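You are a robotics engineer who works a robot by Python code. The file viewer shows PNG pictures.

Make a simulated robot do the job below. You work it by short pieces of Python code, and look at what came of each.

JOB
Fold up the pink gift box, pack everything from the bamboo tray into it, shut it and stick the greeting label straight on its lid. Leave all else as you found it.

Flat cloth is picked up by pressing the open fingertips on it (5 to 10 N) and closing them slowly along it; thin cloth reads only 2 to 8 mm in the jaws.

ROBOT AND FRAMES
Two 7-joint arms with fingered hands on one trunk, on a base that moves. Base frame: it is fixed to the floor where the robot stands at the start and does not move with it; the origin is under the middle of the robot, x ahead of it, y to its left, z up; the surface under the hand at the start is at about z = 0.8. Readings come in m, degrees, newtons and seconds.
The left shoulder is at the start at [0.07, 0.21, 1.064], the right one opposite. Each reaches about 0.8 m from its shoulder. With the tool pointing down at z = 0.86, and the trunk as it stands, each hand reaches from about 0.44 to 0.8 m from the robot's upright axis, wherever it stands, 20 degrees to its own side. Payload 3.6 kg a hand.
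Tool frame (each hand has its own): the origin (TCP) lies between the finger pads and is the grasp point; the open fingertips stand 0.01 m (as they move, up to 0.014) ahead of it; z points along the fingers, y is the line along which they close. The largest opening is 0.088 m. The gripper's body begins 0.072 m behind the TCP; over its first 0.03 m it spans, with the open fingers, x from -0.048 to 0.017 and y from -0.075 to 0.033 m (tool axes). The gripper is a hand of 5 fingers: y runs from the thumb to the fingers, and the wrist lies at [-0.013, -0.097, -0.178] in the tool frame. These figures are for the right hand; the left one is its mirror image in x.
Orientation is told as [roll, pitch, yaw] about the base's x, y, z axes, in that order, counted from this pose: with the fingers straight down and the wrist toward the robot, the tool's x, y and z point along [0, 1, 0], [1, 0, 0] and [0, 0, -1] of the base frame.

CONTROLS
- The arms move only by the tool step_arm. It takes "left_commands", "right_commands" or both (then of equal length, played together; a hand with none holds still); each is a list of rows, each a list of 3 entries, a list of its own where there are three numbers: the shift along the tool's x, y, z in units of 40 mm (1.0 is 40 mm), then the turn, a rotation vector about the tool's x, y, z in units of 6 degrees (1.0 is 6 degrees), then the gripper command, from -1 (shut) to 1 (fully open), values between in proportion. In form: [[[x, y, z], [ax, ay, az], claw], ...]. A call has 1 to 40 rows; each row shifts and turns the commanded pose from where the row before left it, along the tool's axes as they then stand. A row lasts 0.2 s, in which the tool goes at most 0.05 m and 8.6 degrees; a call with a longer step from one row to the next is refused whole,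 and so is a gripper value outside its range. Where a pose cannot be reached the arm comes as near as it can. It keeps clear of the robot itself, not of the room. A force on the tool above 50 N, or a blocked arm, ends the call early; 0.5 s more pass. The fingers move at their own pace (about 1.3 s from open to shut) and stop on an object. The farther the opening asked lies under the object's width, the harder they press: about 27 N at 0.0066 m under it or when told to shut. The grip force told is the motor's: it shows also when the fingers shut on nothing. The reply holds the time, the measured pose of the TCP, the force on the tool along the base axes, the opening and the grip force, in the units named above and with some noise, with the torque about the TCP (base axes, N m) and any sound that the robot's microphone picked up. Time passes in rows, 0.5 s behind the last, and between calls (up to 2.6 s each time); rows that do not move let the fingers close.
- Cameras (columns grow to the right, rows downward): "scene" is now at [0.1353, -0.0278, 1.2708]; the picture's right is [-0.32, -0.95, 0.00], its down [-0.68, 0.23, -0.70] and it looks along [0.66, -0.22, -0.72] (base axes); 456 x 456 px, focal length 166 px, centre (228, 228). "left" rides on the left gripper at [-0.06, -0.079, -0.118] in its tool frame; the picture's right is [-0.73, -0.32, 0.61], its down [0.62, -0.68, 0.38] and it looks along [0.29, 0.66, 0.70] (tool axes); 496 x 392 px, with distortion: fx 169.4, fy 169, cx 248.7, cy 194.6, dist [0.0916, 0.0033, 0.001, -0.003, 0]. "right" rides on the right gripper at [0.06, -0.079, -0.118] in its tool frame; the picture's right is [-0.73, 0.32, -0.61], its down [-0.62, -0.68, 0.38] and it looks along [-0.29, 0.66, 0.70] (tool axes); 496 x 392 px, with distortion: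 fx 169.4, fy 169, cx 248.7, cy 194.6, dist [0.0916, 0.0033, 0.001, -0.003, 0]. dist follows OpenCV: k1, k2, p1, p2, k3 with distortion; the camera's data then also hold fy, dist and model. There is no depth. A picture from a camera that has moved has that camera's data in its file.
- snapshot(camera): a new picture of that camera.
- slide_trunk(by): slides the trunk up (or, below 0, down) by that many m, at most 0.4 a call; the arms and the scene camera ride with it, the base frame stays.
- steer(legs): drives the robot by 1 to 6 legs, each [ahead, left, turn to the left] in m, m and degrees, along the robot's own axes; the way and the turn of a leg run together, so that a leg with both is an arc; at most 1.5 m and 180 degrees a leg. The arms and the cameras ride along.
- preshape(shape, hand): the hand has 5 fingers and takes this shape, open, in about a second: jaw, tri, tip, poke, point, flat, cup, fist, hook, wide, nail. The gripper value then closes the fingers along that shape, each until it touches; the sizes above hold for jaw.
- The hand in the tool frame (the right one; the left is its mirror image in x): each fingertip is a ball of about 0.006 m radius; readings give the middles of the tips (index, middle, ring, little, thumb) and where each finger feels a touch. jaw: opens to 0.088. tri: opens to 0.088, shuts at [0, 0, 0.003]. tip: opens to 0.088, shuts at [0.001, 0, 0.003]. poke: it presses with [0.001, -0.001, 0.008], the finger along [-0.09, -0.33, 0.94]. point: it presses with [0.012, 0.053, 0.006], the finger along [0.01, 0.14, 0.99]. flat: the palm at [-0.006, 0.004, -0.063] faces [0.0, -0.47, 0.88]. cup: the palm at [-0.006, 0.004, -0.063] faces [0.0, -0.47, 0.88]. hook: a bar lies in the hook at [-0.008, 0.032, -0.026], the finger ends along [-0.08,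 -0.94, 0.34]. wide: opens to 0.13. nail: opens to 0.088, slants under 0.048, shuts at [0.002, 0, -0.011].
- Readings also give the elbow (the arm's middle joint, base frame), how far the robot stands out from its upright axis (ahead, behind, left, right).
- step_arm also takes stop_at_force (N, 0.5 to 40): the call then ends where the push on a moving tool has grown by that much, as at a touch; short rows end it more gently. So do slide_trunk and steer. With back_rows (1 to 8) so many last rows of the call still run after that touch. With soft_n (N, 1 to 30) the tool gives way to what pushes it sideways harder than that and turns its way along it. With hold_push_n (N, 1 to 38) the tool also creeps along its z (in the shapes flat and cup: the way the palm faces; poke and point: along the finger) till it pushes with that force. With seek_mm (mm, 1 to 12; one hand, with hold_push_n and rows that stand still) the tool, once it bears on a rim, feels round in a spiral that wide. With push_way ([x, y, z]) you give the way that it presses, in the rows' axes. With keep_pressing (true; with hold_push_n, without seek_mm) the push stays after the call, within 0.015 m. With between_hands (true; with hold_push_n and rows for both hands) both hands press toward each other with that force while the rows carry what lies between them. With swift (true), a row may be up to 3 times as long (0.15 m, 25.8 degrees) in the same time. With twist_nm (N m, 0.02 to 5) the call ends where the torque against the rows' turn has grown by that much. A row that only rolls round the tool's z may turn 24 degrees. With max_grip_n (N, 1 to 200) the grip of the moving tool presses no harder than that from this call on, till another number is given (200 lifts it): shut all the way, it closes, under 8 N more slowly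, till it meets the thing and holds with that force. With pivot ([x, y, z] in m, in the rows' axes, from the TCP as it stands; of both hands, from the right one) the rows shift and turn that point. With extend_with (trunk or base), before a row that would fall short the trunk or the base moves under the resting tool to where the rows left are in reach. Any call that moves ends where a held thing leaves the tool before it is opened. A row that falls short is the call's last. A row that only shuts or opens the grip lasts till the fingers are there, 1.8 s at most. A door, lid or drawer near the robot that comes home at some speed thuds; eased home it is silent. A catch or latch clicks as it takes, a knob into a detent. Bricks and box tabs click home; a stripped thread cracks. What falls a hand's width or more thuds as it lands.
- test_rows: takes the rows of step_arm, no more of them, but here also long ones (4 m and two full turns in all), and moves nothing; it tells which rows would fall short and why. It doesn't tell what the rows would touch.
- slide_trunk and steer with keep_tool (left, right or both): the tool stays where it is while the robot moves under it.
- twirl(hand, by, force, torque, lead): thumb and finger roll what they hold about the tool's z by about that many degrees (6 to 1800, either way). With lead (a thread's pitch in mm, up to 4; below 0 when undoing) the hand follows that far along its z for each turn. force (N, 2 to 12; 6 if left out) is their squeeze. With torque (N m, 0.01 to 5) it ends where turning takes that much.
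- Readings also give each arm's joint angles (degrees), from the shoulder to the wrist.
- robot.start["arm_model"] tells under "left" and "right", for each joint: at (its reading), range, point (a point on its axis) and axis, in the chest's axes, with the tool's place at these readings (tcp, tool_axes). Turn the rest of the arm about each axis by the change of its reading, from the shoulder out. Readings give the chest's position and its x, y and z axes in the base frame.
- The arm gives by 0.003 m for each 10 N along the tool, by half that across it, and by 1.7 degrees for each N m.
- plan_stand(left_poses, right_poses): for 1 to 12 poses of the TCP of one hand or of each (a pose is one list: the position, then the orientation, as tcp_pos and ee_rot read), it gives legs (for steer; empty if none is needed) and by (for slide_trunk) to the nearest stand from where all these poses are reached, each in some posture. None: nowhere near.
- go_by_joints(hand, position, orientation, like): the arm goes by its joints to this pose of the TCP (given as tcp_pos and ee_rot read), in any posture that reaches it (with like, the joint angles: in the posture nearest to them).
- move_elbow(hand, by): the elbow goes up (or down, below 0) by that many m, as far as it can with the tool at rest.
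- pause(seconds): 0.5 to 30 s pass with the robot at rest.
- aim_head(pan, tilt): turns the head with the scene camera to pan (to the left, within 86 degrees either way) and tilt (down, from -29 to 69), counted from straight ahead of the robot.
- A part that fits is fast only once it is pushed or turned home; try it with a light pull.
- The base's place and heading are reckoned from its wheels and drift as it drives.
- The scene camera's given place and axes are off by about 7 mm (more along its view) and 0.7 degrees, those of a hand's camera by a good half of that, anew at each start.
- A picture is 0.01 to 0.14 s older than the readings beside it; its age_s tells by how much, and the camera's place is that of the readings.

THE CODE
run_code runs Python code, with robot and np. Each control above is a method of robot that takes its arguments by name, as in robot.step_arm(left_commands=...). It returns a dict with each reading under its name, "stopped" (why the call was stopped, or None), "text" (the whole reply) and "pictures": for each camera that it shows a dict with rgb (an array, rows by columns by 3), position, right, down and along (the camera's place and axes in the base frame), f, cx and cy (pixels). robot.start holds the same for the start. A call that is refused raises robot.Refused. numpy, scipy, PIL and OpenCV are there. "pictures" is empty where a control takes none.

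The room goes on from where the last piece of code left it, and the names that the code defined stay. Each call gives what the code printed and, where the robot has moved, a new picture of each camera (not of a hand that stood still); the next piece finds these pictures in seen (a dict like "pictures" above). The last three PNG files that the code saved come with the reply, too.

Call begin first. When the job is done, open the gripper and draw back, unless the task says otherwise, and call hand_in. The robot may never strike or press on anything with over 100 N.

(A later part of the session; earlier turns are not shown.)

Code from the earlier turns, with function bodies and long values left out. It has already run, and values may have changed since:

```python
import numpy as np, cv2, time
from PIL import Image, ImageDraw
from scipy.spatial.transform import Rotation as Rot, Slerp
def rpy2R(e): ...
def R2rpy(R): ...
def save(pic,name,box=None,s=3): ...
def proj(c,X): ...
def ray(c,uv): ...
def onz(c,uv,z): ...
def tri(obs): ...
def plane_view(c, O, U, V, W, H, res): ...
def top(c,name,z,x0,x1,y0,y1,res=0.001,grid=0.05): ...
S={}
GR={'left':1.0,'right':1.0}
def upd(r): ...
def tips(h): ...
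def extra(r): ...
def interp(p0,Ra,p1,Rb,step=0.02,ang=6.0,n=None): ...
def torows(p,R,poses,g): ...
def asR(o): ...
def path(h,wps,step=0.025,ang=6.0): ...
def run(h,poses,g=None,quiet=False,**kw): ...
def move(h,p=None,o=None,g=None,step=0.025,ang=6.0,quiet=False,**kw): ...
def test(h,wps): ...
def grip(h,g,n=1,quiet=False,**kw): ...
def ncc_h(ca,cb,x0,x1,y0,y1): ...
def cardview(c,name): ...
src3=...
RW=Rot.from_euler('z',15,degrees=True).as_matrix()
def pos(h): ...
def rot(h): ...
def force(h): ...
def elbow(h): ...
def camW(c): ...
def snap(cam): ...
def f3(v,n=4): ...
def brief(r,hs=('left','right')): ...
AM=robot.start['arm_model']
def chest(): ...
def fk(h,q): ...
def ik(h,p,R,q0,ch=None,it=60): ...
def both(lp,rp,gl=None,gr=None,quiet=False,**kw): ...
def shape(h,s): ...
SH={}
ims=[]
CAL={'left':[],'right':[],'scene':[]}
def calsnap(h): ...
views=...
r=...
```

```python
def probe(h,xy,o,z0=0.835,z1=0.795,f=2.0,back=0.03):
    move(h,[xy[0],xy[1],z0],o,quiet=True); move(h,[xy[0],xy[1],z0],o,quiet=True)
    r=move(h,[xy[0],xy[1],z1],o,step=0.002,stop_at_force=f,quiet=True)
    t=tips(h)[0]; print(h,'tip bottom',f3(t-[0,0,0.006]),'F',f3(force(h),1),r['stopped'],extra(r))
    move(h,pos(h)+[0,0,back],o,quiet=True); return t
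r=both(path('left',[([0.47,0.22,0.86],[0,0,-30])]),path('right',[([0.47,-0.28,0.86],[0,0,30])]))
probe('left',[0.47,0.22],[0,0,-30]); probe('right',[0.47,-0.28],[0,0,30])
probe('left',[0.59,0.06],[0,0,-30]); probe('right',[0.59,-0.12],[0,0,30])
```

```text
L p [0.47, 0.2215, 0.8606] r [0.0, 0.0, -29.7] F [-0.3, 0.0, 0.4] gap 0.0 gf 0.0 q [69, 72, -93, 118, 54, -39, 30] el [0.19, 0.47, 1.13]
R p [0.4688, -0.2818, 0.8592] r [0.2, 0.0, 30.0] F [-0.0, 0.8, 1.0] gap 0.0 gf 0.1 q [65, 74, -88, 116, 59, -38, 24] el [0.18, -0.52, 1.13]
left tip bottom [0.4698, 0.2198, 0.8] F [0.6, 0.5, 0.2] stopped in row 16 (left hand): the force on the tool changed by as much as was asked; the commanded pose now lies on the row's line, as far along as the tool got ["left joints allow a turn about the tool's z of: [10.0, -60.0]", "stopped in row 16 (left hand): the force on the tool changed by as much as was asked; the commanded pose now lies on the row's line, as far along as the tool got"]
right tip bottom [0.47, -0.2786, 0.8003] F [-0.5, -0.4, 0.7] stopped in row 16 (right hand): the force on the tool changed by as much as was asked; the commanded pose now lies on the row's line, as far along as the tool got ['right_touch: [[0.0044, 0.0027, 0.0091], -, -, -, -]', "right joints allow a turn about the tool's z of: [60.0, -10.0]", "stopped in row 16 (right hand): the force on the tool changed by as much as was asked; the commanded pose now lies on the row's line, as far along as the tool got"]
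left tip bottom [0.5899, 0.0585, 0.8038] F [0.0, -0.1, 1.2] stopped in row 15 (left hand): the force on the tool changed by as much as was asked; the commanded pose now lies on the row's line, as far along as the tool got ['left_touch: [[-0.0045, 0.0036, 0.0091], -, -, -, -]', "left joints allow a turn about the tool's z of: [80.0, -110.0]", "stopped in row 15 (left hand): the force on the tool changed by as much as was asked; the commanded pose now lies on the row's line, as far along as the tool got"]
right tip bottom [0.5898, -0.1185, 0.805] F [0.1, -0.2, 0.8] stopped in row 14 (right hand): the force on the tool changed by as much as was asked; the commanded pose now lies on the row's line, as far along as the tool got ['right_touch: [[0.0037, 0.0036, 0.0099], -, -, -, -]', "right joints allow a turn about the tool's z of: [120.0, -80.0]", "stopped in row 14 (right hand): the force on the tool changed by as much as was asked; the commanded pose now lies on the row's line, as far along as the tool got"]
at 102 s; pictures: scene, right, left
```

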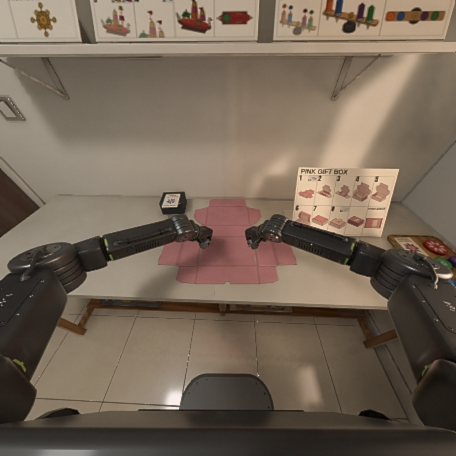

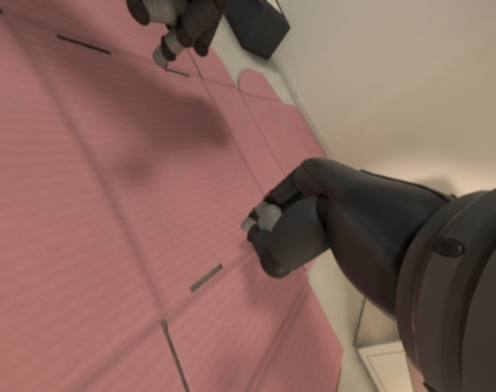

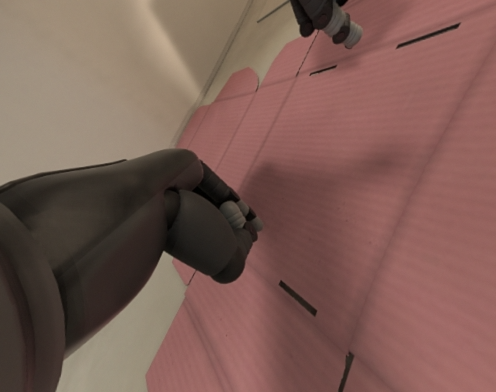

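```python
from scipy.optimize import least_squares
for h in ('left','right','scene'):
    c=camW(seen[h]); CAL[h].append(c)
yc=-0.031; xc=0.592
half=[(0.438,0.119),(0.443,0.165),(0.455,0.193),(0.513,0.197),(0.513,0.122),(0.517,0.282),(0.666,0.282),(0.672,0.197),(0.672,0.122),(0.733,0.193),(0.749,0.119),(0.536,0.117),(0.569,0.117),(0.618,0.117),(0.651,0.117),(0.873,0.181),(0.90,0.111),(0.815,0.181),(0.54,0.285),(0.565,0.285),(0.62,0.285),(0.648,0.285)]
FP=np.array([[x,yc+s*y,0.803] for x,y in half for s in (1,-1)]+[[0.445,yc,0.803]])
def feat(c,X,hw,res=0.0005):
    im=plane_view(c,X+[hw,hw,0],[0,-1,0],[-1,0,0],2*hw+1e-6,2*hw+1e-6,res).astype(np.float32)
    s=im.sum(2)+1; red=(im[...,0]-im[...,1])/s*6; g=np.log(s); g=g-cv2.GaussianBlur(g,(0,0),8)
    dark=(im.max(2)<70).mean()
    return cv2.GaussianBlur(red+2*g*(red>0.2),(0,0),1.5),dark
def corr(c,d):
    c=dict(c); M=np.array([c['right'],c['down'],c['along']]).T
    c['position']=c['position']+M@d[:3]; M=M@Rot.from_rotvec(d[3:]).as_matrix()
    c['right'],c['down'],c['along']=M.T; return c
DC={k:np.zeros(6) for k in CAL}
def collect(FP):
    obs=[]
    for j,X in enumerate(FP):
        cand=[]
        for h in CAL:
            for i,c0 in enumerate(CAL[h]):
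                c=corr(c0,DC[h]); uv=proj(c,X+np.array([[0,0,0],[.015,.015,0],[-.015,.015,0],[.015,-.015,0],[-.015,-.015,0]]))
                H,W=c['rgb'].shape[:2]
                if (uv[:,0].min()<2) or (uv[:,0].max()>W-2) or uv[:,1].min()<2 or uv[:,1].max()>H-2: continue
                sv=np.linalg.svd(np.array([uv[1]-uv[2],uv[1]-uv[3]]))[1][1]/30
                f,dk=feat(c,X,0.016)
                if dk>0.06 or sv<0.15: continue
                cand.append((sv,h,i,c,f))
        if len(cand)<3: continue
        cand.sort(key=lambda a:-a[0]); ref=cand[min(1,len(cand)-1)][4]
        for sv,h,i,c,f in cand:
            big,_=feat(c,X,0.032); m=cv2.matchTemplate(big,ref,cv2.TM_CCOEFF_NORMED); _,mx,_,loc=cv2.minMaxLoc(m)
            if mx<0.8 or min(loc)==0 or max(loc)>=m.shape[0]-1: continue
            Y=X+[-(loc[1]-32)*0.0005,-(loc[0]-32)*0.0005,0]
            obs.append((j,h,i,proj(c,Y)))
    return obs
ks=list(CAL)
for it in range(2):
    obs=collect(FP); print(len(obs),{h:sum(o[1]==h for o in obs) for h in ks})
    def res(v):
        d={h:v[6*k:6*k+6] for k,h in enumerate(ks)}; X=v[18:].reshape(-1,3)
        cs={(h,i):corr(c,d[h]) for h in ks for i,c in enumerate(CAL[h])}
        r=[(proj(cs[h,i],X[j])-uv)/0.8 for j,h,i,uv in obs]
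        pri=[d[h]/(np.r_[[0.004]*3,[0.007]*3]*(1.7 if h=='scene' else 1)) for h in ks]
        return np.concatenate(r+pri+[((X-FP)/[0.03,0.03,0.003]).ravel()])
    sol=least_squares(res,np.r_[np.concatenate([DC[h] for h in ks]),FP.ravel()],loss='soft_l1',x_scale=0.003,max_nfev=25)
    DC={h:sol.x[6*k:6*k+6] for k,h in enumerate(ks)}; XP=sol.x[18:].reshape(-1,3)
    e=np.abs(sol.fun[:2*len(obs)])*0.8; print('median',np.median(e),np.percentile(e,90))
    for h in ks: print(h,f3(DC[h][:3]),f3(np.degrees(DC[h][3:]),2))
for j in range(len(FP)): print(j,f3(FP[j],3),f3(XP[j]),sum(o[0]==j for o in obs))
```

```text
323 {'left': 104, 'right': 111, 'scene': 108}
median 0.2485932699157729 0.7935739455372612
left [-0.0008, 0.0027, 0.0111] [0.09, -0.04, 0.87]
right [-0.0045, -0.0021, -0.0] [-0.01, 0.06, -0.09]
scene [0.0045, -0.0009, 0.0001] [0.44, -0.03, 0.03]
331 {'left': 104, 'right': 113, 'scene': 114}
median 0.2556406399655202 0.8493546419560487
left [-0.0008, 0.0021, 0.0111] [-0.06, -0.09, 0.97]
right [-0.0034, -0.0023, 0.0001] [-0.03, -0.14, -0.06]
scene [0.0047, -0.0004, 0.0007] [0.5, -0.15, -0.08]
0 [0.438, 0.088, 0.803] [0.4356, 0.0852, 0.8081] 7
1 [0.438, -0.15, 0.803] [0.4382, -0.1484, 0.802] 11
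2 [0.443, 0.134, 0.803] [0.4428, 0.1342, 0.8031] 7
3 [0.443, -0.196, 0.803] [0.4438, -0.1956, 0.8029] 8
4 [0.455, 0.162, 0.803] [0.455, 0.1624, 0.8033] 6
5 [0.455, -0.224, 0.803] [0.4554, -0.2229, 0.8038] 9
6 [0.513, 0.166, 0.803] [0.5132, 0.1664, 0.8029] 9
7 [0.513, -0.228, 0.803] [0.5126, -0.228, 0.8037] 11
8 [0.513, 0.091, 0.803] [0.5137, 0.0916, 0.8032] 4
9 [0.513, -0.153, 0.803] [0.5129, -0.153, 0.8032] 6
10 [0.517, 0.251, 0.803] [0.5168, 0.251, 0.8033] 9
11 [0.517, -0.313, 0.803] [0.5183, -0.3135, 0.803] 10
12 [0.666, 0.251, 0.803] [0.666, 0.251, 0.803] 0
13 [0.666, -0.313, 0.803] [0.6663, -0.3132, 0.8024] 4
14 [0.672, 0.166, 0.803] [0.6729, 0.1659, 0.8016] 11
15 [0.672, -0.228, 0.803] [0.6699, -0.2283, 0.8033] 11
16 [0.672, 0.091, 0.803] [0.671, 0.0919, 0.8037] 10
17 [0.672, -0.153, 0.803] [0.6733, -0.154, 0.803] 8
18 [0.733, 0.162, 0.803] [0.7342, 0.1639, 0.8027] 7
19 [0.733, -0.224, 0.803] [0.7323, -0.22, 0.8035] 8
20 [0.749, 0.088, 0.803] [0.7511, 0.0903, 0.8025] 11
21 [0.749, -0.15, 0.803] [0.7487, -0.1488, 0.8023] 11
22 [0.536, 0.086, 0.803] [0.5364, 0.0867, 0.8036] 6
23 [0.536, -0.148, 0.803] [0.5349, -0.1488, 0.8041] 6
24 [0.569, 0.086, 0.803] [0.5704, 0.086, 0.8038] 7
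25 [0.569, -0.148, 0.803] [0.5701, -0.1475, 0.8033] 7
26 [0.618, 0.086, 0.803] [0.6182, 0.0861, 0.8036] 9
27 [0.618, -0.148, 0.803] [0.6183, -0.148, 0.8031] 4
28 [0.651, 0.086, 0.803] [0.6502, 0.0868, 0.8036] 9
29 [0.651, -0.148, 0.803] [0.6513, -0.1482, 0.8032] 5
30 [0.873, 0.15, 0.803] [0.8697, 0.1477, 0.8032] 4
31 [0.873, -0.212, 0.803] [0.8681, -0.2067, 0.8043] 6
32 [0.9, 0.08, 0.803] [0.9032, 0.083, 0.802] 5
33 [0.9, -0.142, 0.803] [0.8998, -0.1408, 0.8017] 5
34 [0.815, 0.15, 0.803] [0.8124, 0.1479, 0.8029] 6
35 [0.815, -0.212, 0.803] [0.8147, -0.2105, 0.8027] 6
36 [0.54, 0.254, 0.803] [0.5394, 0.2533, 0.8043] 9
37 [0.54, -0.316, 0.803] [0.5407, -0.3156, 0.8036] 11
38 [0.565, 0.254, 0.803] [0.5655, 0.2552, 0.8016] 8
39 [0.565, -0.316, 0.803] [0.5651, -0.315, 0.8043] 7
40 [0.62, 0.254, 0.803] [0.6212, 0.2546, 0.8034] 6
41 [0.62, -0.316, 0.803] [0.6195, -0.3162, 0.8028] 6
42 [0.648, 0.254, 0.803] [0.6462, 0.2546, 0.803] 6
43 [0.648, -0.316, 0.803] [0.648, -0.3156, 0.8032] 6
44 [0.445, -0.031, 0.803] [0.4457, -0.0291, 0.8038] 9
at 102 s; pictures: none, as the robot has not moved
```

```python
def fix(c,h):
    c=corr(camW(c),DC[h]); c['name']=h; return c
def snap(cam):
    r=robot.snapshot(camera=cam); upd(r); return fix(r['pictures'][cam],cam)
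def mosaic(cs,z,x0,x1,y0,y1,res,name,grid=0.05):
    acc=0; ws=0
    jj,ii=np.meshgrid(np.arange(int((y1-y0)/res)),np.arange(int((x1-x0)/res)))
    X=np.stack([x1-ii*res,y1-jj*res,ii*0+z],-1)
    for c in cs:
        im=plane_view(c,[x1,y1,z],[0,-1,0],[-1,0,0],y1-y0,x1-x0,res).astype(float)
        d=np.linalg.norm(X-c['position'],axis=-1); w=((c['position'][2]-z)/d**3)**3
        ok=cv2.erode((im.max(2)>85).astype(np.uint8),np.ones((3,3)))
        ok=cv2.morphologyEx(ok,cv2.MORPH_CLOSE,np.ones((15,15))); ok=cv2.erode(ok,np.ones((15,15)))
        w=w*cv2.GaussianBlur(ok.astype(float),(0,0),3)**4*ok
        acc=acc+im*w[...,None]; ws=ws+w
    im=Image.fromarray(np.clip(acc/(ws[...,None]+1e-9),0,255).astype(np.uint8)); d=ImageDraw.Draw(im,'RGBA')
    for x in np.arange(np.ceil(x0/grid)*grid,x1,grid):
        r=(x1-x)/res; d.line([0,r,im.width,r],fill=(0,255,255,50)); d.text((2,r),'%.2f'%x,fill=(255,255,0))
    for y in np.arange(np.ceil(y0/grid)*grid,y1,grid):
        r=(y1-y)/res; d.line([r,0,r,im.height],fill=(0,255,255,50)); d.text((r,2),'%.2f'%y,fill=(255,255,0))
    im.save(name)
cs=[corr(c,DC[h]) for h in ('left','right') for c in CAL[h]]
mosaic(cs,0.803,0.40,1.0,-0.35,0.30,0.0005,'a.png')
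c=corr(CAL['left'][1],DC['left']); save(c,'b.png',(230,120,496,392),4)
c=corr(CAL['left'][5],DC['left']); save(c,'c.png',(210,60,440,300),4.5)
```

```text
at 102 s; pictures: a.png, b.png, c.png
```

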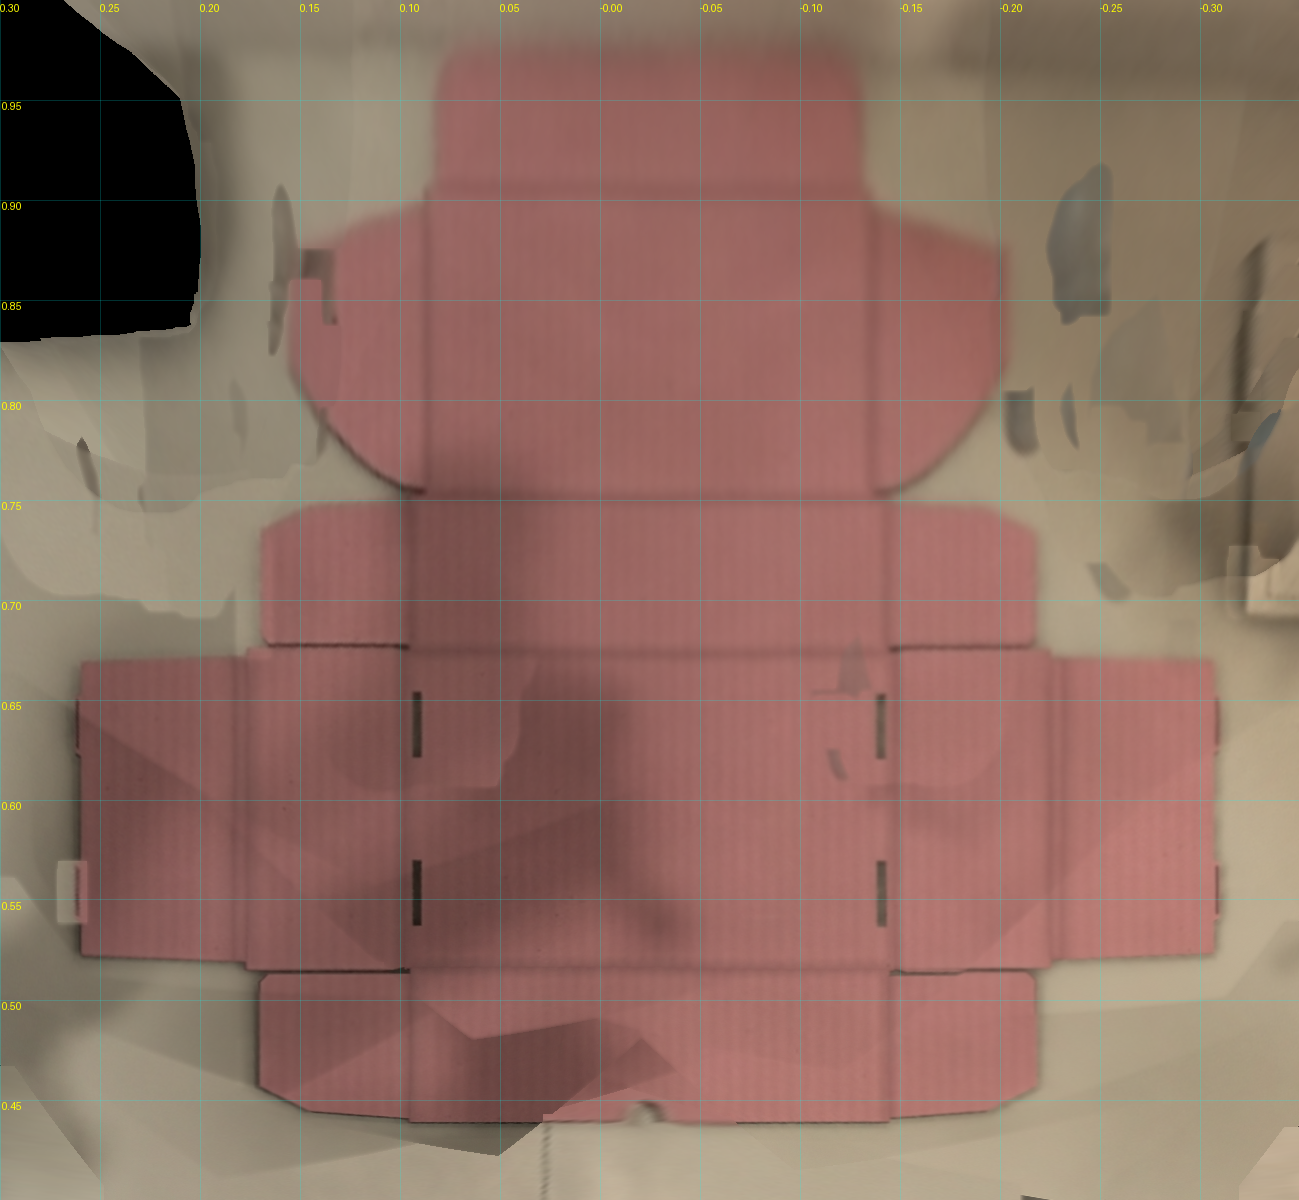

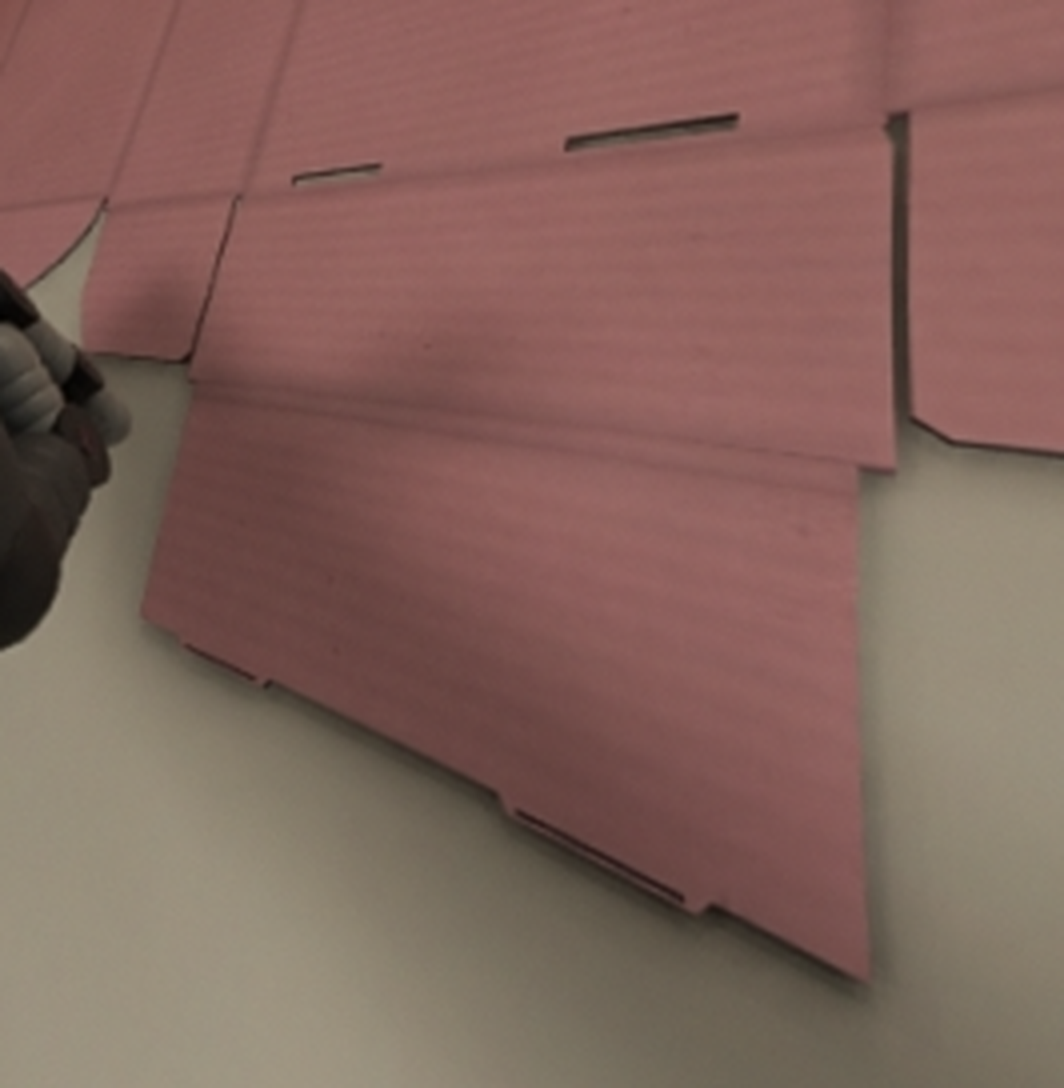

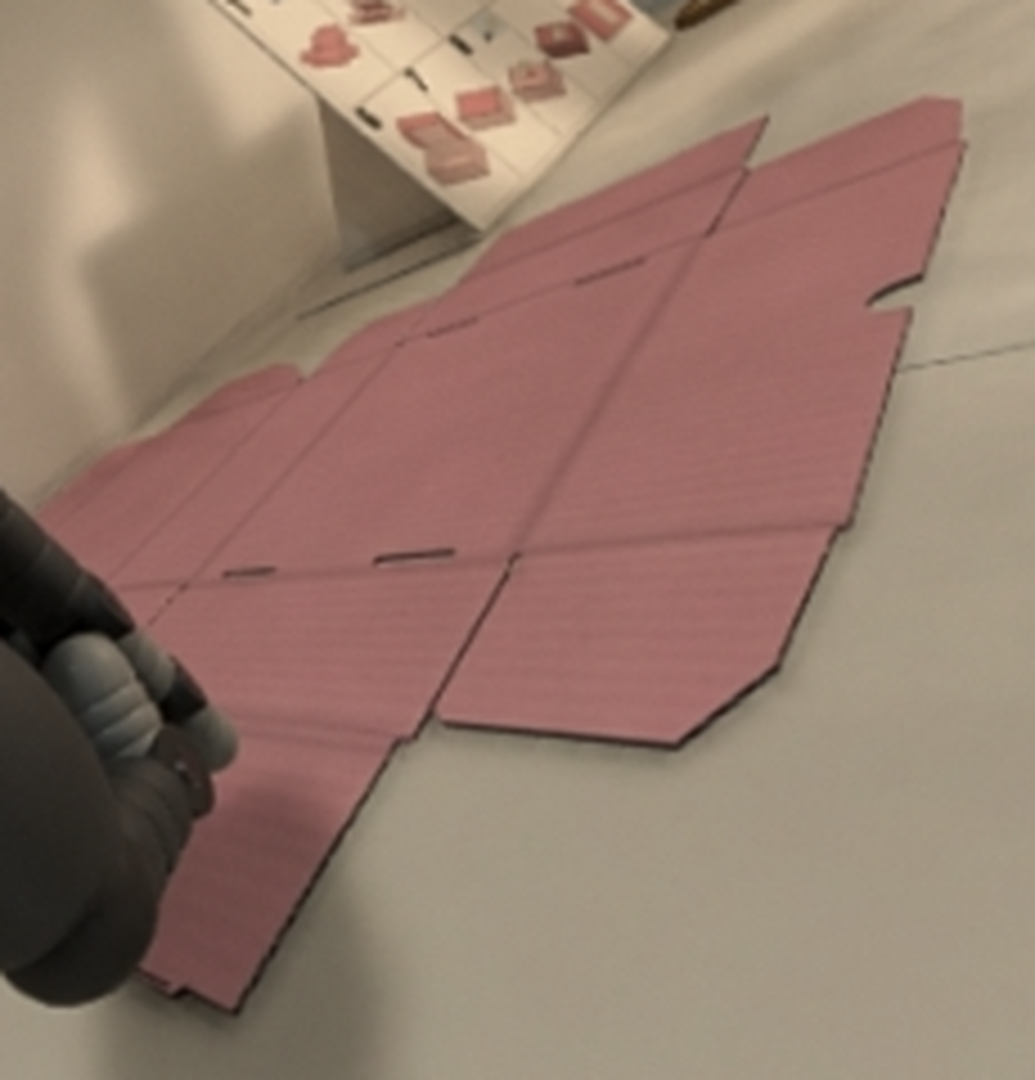

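```python
src4 = r'''
def mir(P): return [(u,-v) for u,v in P]
ear=[(0.081,0.119),(0.081,0.190),(0.085,0.194),(0.138,0.194),(0.150,0.170),(0.154,0.119)]
dust=[(0.159,0.1115),(0.161,0.125),(0.169,0.14),(0.19,0.162),(0.222,0.180),(0.281,0.180),(0.303,0.1115)]
def rect(u0,u1,v0,v1): return [(u0,v0),(u1,v0),(u1,v1),(u0,v1)]
# name: parent, hinge point, outward direction, polygon
PAN={'base':(None,None,None,rect(-.078,.078,-.1215,.1215)),
'F':('base',(-.078,0),(-1,0),[(-.078,-.119),(-.156,-.119),(-.156,-.01),(-.146,0),(-.156,.01),(-.156,.119),(-.078,.119)]),
'B':('base',(.078,0),(1,0),rect(.078,.157,-.119,.119)),
'lid':('B',(.157,0),(1,0),rect(.157,.311,-.1115,.1115)),
'tuck':('lid',(.311,0),(1,0),[(.311,-.108),(.371,-.106),(.383,-.094),(.383,.094),(.371,.106),(.311,.108)])}
for n,s in (('L',1),('R',-1)):
    m=(lambda P:P) if s==1 else mir
    PAN['eF'+n]=('F',(0,s*.119),(0,s),m([(-u,v) for u,v in ear]))
    PAN['eB'+n]=('B',(0,s*.119),(0,s),m(ear))
    PAN['s'+n]=('base',(0,s*.1215),(0,s),m(rect(-.0795,.0795,.1215,.2005)))
    PAN['p'+n]=('s'+n,(0,s*.2005),(0,s),m(rect(-.0755,.0755,.2005,.2075)))
    PAN['i'+n]=('p'+n,(0,s*.2075),(0,s),m([(-.0755,.2075),(.0755,.2075),(.0735,.2835),(-.0735,.2835)]))
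    PAN['d'+n]=('lid',(0,s*.1115),(0,s),m(dust))
BX={'x':0.595,'y':-0.0235,'z':0.802,'yaw':0.0}
for k in PAN:
    if k!='base': BX[k]=0.0
def pT(name,B=None):
    B=B or BX; par,hp,d,_=PAN[name]
    if par is None: return Rot.from_euler('xyz',[B.get('roll',0),B.get('pitch',0),B['yaw']],degrees=True).as_matrix(),np.array([B['x'],B['y'],B['z']])
    R,t=pT(par,B); ax=np.cross([d[0],d[1],0],[0,0,1]); Q=Rot.from_rotvec(ax*np.radians(B[name])).as_matrix(); hp=np.array([hp[0],hp[1],0])
    return R@Q, t+R@(hp-Q@hp)
def pw(name,uvw,B=None,**kw):
    B=dict(B or BX,**kw); R,t=pT(name,B); a=np.asarray(uvw,float)
    if a.shape[-1]==2: a=np.concatenate([a,np.zeros(a.shape[:-1]+(1,))],-1)
    return a@R.T+t
def overlay(c,name=None,box=None,s=3,B=None,panels=None,pts=None,gain=1.0,draw=True):
    im=Image.fromarray(np.clip(c['rgb']*gain,0,255).astype(np.uint8)); box=box or (0,0,im.width,im.height)
    im=im.crop(box); im=im.resize((int(im.width*s),int(im.height*s)),Image.LANCZOS); d=ImageDraw.Draw(im,'RGBA'); o=np.array(box[:2])
    for k in ((panels or PAN) if draw else []):
        Pg=pw(k,PAN[k][3],B)
        for a,b in zip(Pg,np.roll(Pg,-1,0)):
            X=np.linspace(a,b,14); dd=X-c['position']; ok=(dd@c['along'])/np.linalg.norm(dd,axis=1)>0.4
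            uv=(proj(c,X)-o)*s
            for i in range(13):
                if ok[i] and ok[i+1]: d.line([*uv[i],*uv[i+1]],fill=(0,255,255,150),width=1)
    if pts is not None:
        for X in pts:
            u,v=(proj(c,X)-o)*s; d.ellipse([u-3,v-3,u+3,v+3],outline=(255,255,0))
    if name: im.save(name)
    return im
'''
open('lib4.py','w').write(src4); exec(src4)
T=np.r_[tips('left'),tips('right')]
for h,n in (('left','a.png'),('right','b.png')): overlay(snap(h),n,s=2.5,pts=T)
overlay(snap('scene'),'c.png',(130,180,330,310),6,pts=T)
```

```text
at 102 s; pictures: a.png, b.png, c.png
```

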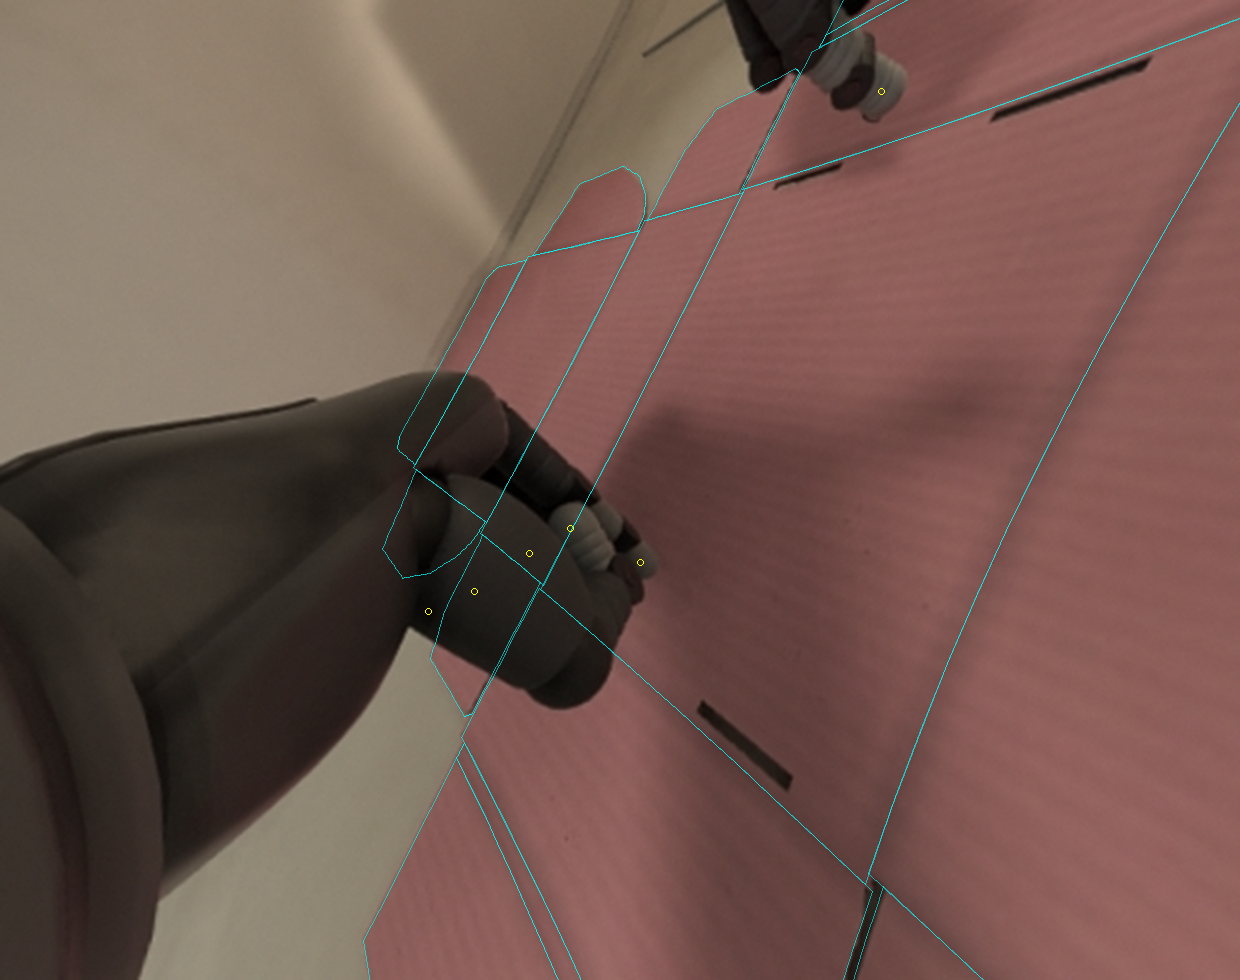

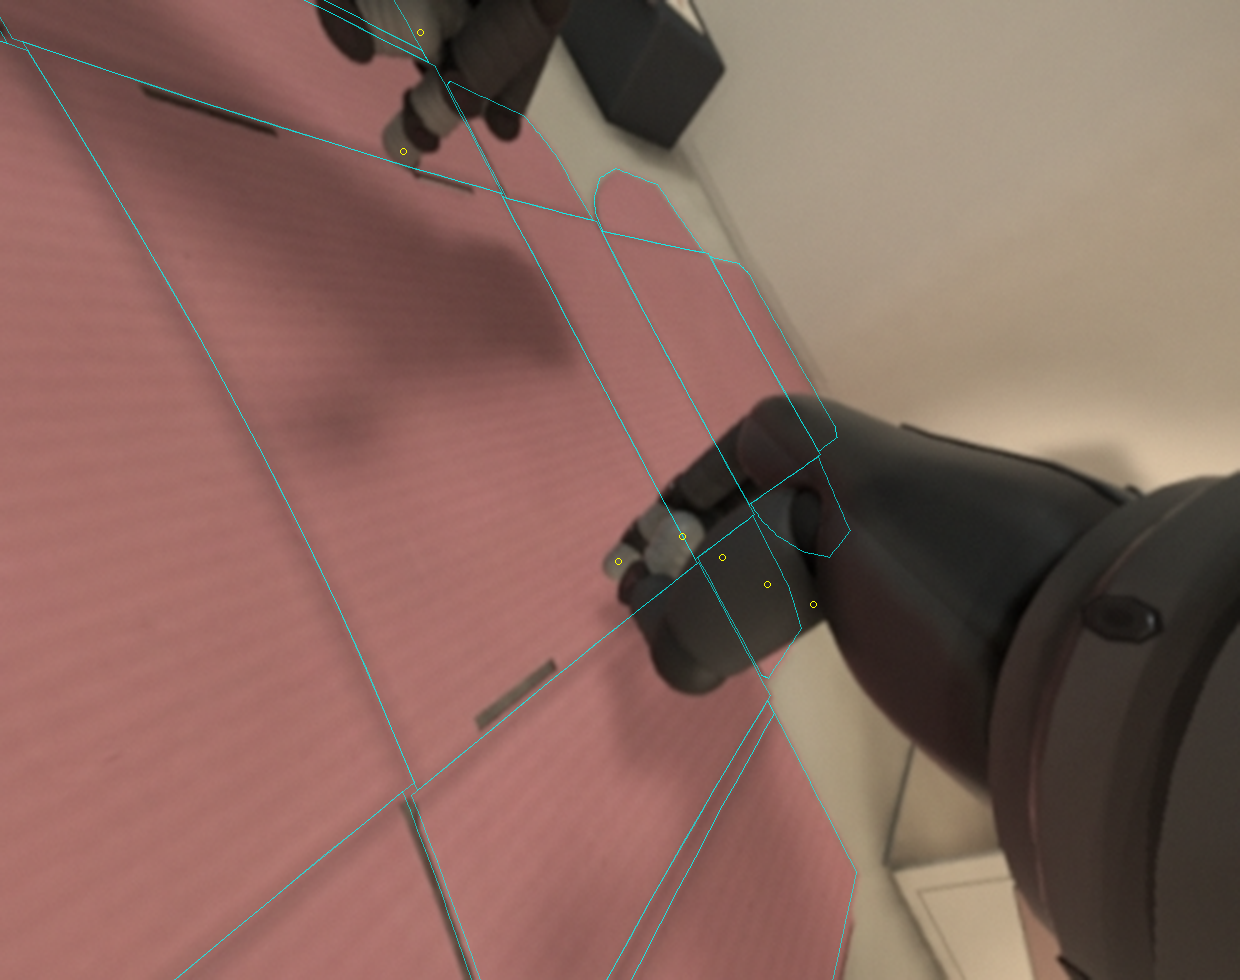

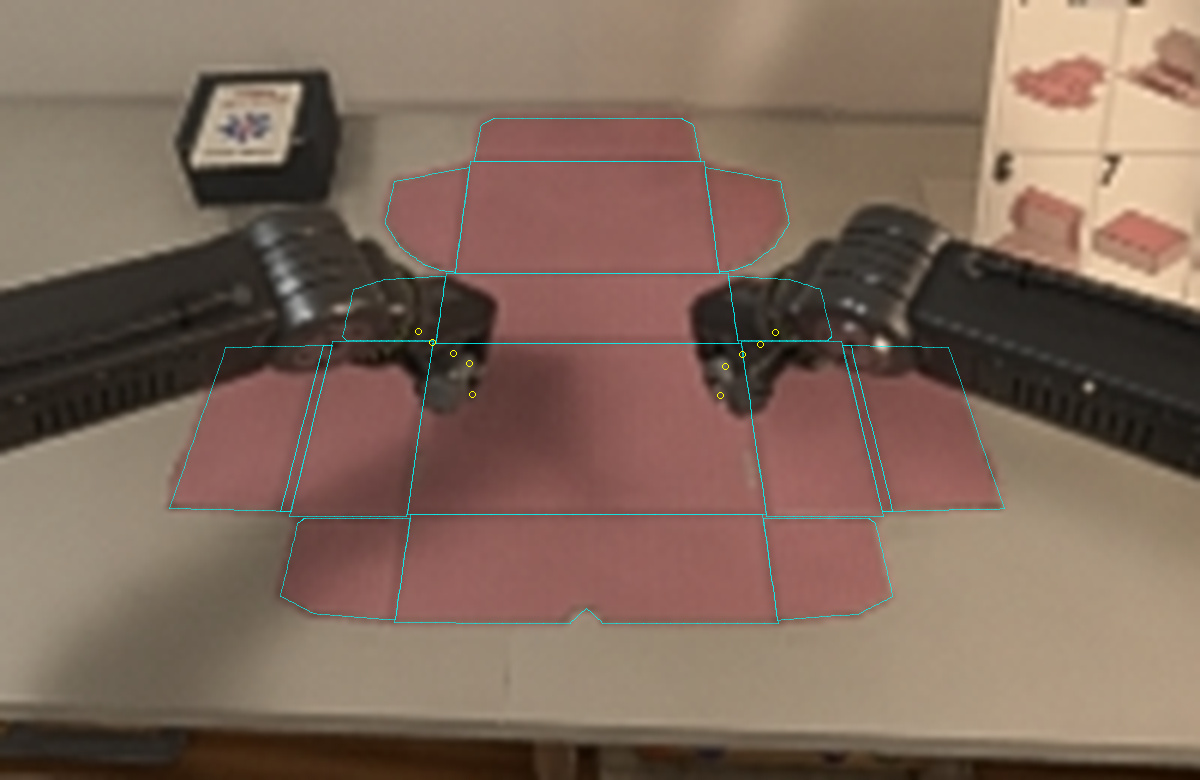

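```python
def brief(r,hs=('left','right')):
    for h in hs:
        print(h[0].upper(),'p',f3(pos(h)),'r',f3(R2rpy(rot(h)),1),'F',f3(force(h),1),'gap',S[h+'_finger_gap'],'q',[int(round(a)) for a in S[h+'_joint angles']],'el',f3(elbow(h),2))
    e=[l[:170] for l in extra(r) if 'joints allow' not in l]
    if e: print('   >>',e)
def tcp_for(h,fi,X,o):
    return np.asarray(X,float)-asR(o)@np.array(S[h+'_fingertips'][fi])
def mvtip(h,fi,X,o=None,**kw):
    o=rot(h) if o is None else o
    return move(h,tcp_for(h,fi,X,o),o,**kw)
def hold(h,n=10,rows=6):
    r=move(h,pos(h)-[0,0,0.04],None,step=0.002,stop_at_force=2,quiet=True)
    r=upd(robot.step_arm(**{h+'_commands':[[[0,0,0],[0,0,0],GR[h]]]*rows},hold_push_n=n,keep_pressing=True,push_way=(rot(h).T@[0,0,-1]).tolist())); brief(r,(h,)); return r
r=move('right',[0.50,-0.15,0.88],[0,-5,25])
shape('right','nail'); grip('right',0.0,2)
r=mvtip('left',0,[0.645,0.04,0.83],[0,0,-55])
hold('left',10)
r=mvtip('right',4,[0.424,-0.09,0.83],[0,-5,25])
r=mvtip('right',4,[0.424,-0.09,0.80],[0,-5,25],step=0.002,stop_at_force=2)
print(tips('right'))
```

```text
R p [0.5013, -0.1523, 0.8791] r [0.1, -4.7, 24.8] F [0.2, 0.1, 0.2] gap 0.0 q [62, 54, -82, 119, 37, -55, 51] el [0.25, -0.45, 1.08]
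R p [0.501, -0.1525, 0.879] r [0.1, -5.0, 24.8] F [-0.1, -0.3, 0.8] gap 0.0439 q [62, 54, -82, 119, 37, -55, 51] el [0.25, -0.45, 1.08]
   >> ['left_mean force: [-0.08, 0.2, 0.11]', 'right_mean force: [0.03, 0.09, 0.08]']
L p [0.6472, 0.0417, 0.8329] r [-0.1, 0.4, -55.1] F [-0.1, -0.2, 0.1] gap 0.0 q [70, 21, -83, 56, 90, -45, -27] el [0.35, 0.27, 1.08]
L p [0.6467, 0.0408, 0.8116] r [0.2, 0.2, -55.0] F [0.8, 0.4, 8.6] gap 0.0 q [67, 19, -82, 52, 91, -43, -31] el [0.35, 0.26, 1.06]
   >> ['left_mean force: [0.17, -0.91, 7.7]', 'left_still pressing with: 10', 'left_touch: [[-0.0043, 0.0022, 0.009], -, -, -, -]', 'right_mean force: [0.05, -0.16, 0.02]']
R p [0.4512, -0.0751, 0.8237] r [0.1, -5.0, 24.8] F [-0.5, -0.3, -0.6] gap 0.0439 q [52, 41, -84, 120, 19, -64, 63] el [0.27, -0.41, 1.03]
   >> ['left_still pressing with: 10', 'left_touch: [[-0.0038, 0.0034, 0.0082], -, -, -, -]']
R p [0.4504, -0.0753, 0.7978] r [0.1, -5.0, 24.8] F [0.2, 0.1, 0.4] gap 0.0439 q [50, 41, -86, 117, 16, -61, 64] el [0.27, -0.41, 1.02]
   >> ['left_still pressing with: 10', 'left_touch: [[-0.0044, 0.0028, 0.0081], -, -, -, -]', 'right_touch: [-, -, -, -, [-0.0022, -0.0248, -0.0042]]', "stopped in row 15 (right hand): the force on the tool changed by as much as was asked; the commanded pose now lies on the row's line, as far along as the tool got"]
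[[ 0.47489058 -0.06411383  0.81059188]
 [ 0.44763612 -0.08535628  0.83724676]
 [ 0.44972951 -0.09850319  0.84413563]
 [ 0.45359278 -0.1087362   0.84966921]
 [ 0.42340854 -0.08878315  0.80559647]]
at 119 s; pictures: scene, right, left
```

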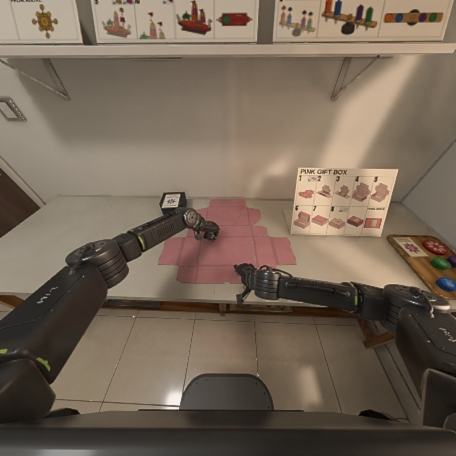

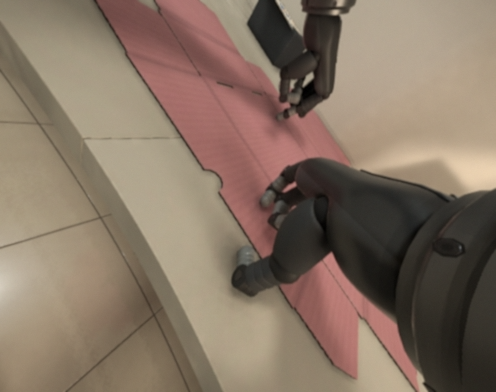

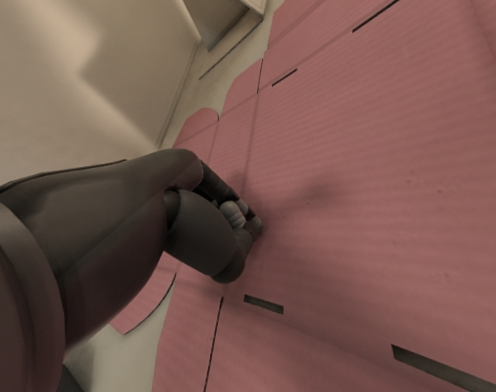

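```python
X=tips('right')[4]
r=mvtip('right',4,X+[0,0,0.0003],[0,-9,25],quiet=True)
r=move('right',pos('right')+[0.020,0.003,0],None,step=0.002,hold_push_n=2,push_way=(rot('right').T@[0,0,-1]).tolist())
print(tips('right')[[0,4]])
overlay(snap('right'),'a.png',(130,120,370,380),4,pts=tips('right'))
```

```text
R p [0.4693, -0.0729, 0.8005] r [-0.1, -9.0, 25.4] F [-4.7, -2.2, 0.9] gap 0.0439 q [49, 40, -85, 114, 12, -57, 64] el [0.26, -0.41, 1.01]
   >> ['left_still pressing with: 10', 'left_touch: [[-0.0033, 0.0073, 0.0108], -, -, -, -]', 'right_touch: [-, -, -, -, [-0.0015, -0.0252, -0.0046]]']
[[ 0.49272375 -0.06188201  0.81513664]
 [ 0.44194285 -0.08688016  0.80617432]]
at 122 s; pictures: scene, right, a.png
```

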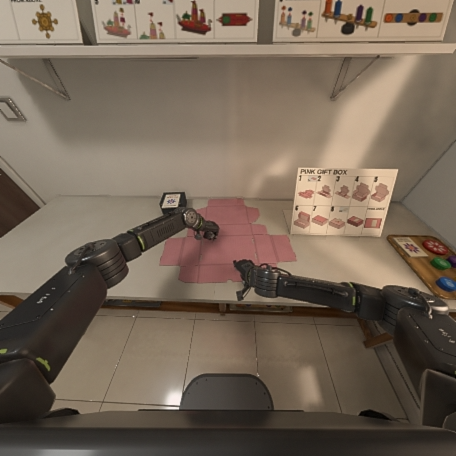

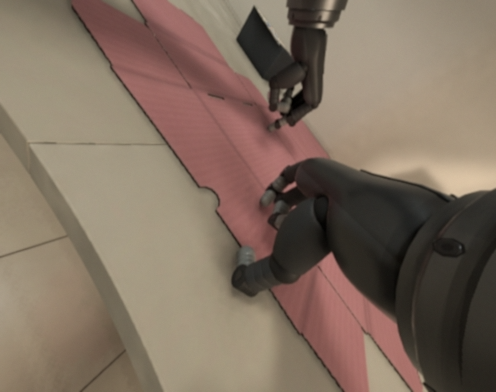

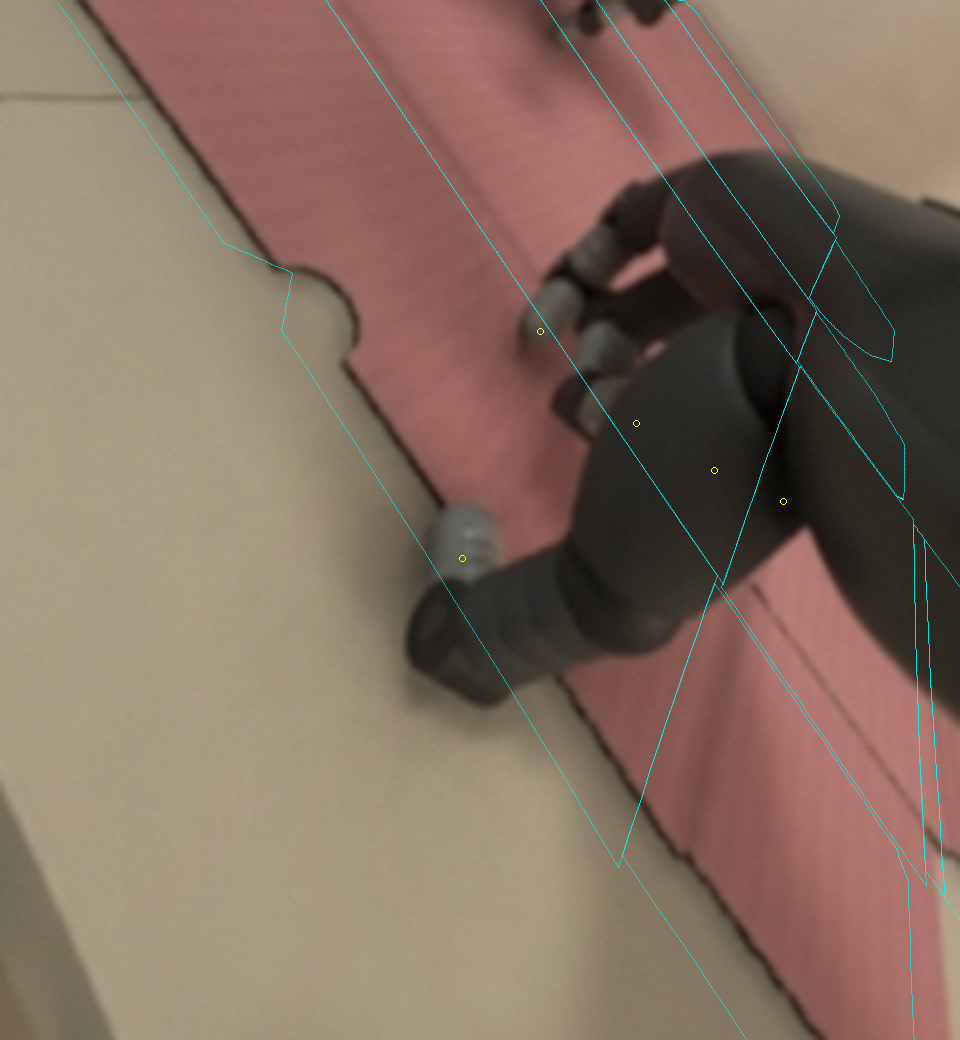

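```python
r=move('right',pos('right')+[0.004,0.002,0.008],None,step=0.001)
print(tips('right')[[0,4]])
c=snap('right'); overlay(c,'a.png',(130,120,370,380),4,pts=tips('right'),draw=False)
c=snap('scene'); overlay(c,'b.png',(130,180,330,310),6)
```

```text
R p [0.4724, -0.0724, 0.8063] r [-0.1, -9.0, 25.4] F [-6.1, -3.7, -1.9] gap 0.0438 q [50, 40, -84, 114, 13, -58, 64] el [0.27, -0.41, 1.02]
   >> ['left_still pressing with: 10', 'left_touch: [[-0.004, 0.0045, 0.0088], -, -, -, -]', 'right_touch: [-, -, -, -, [-0.0023, -0.0254, -0.0042]]']
[[ 0.49589236 -0.06134357  0.82093664]
 [ 0.44485573 -0.08568399  0.8142086 ]]
at 125 s; pictures: scene, right, a.png, b.png
```

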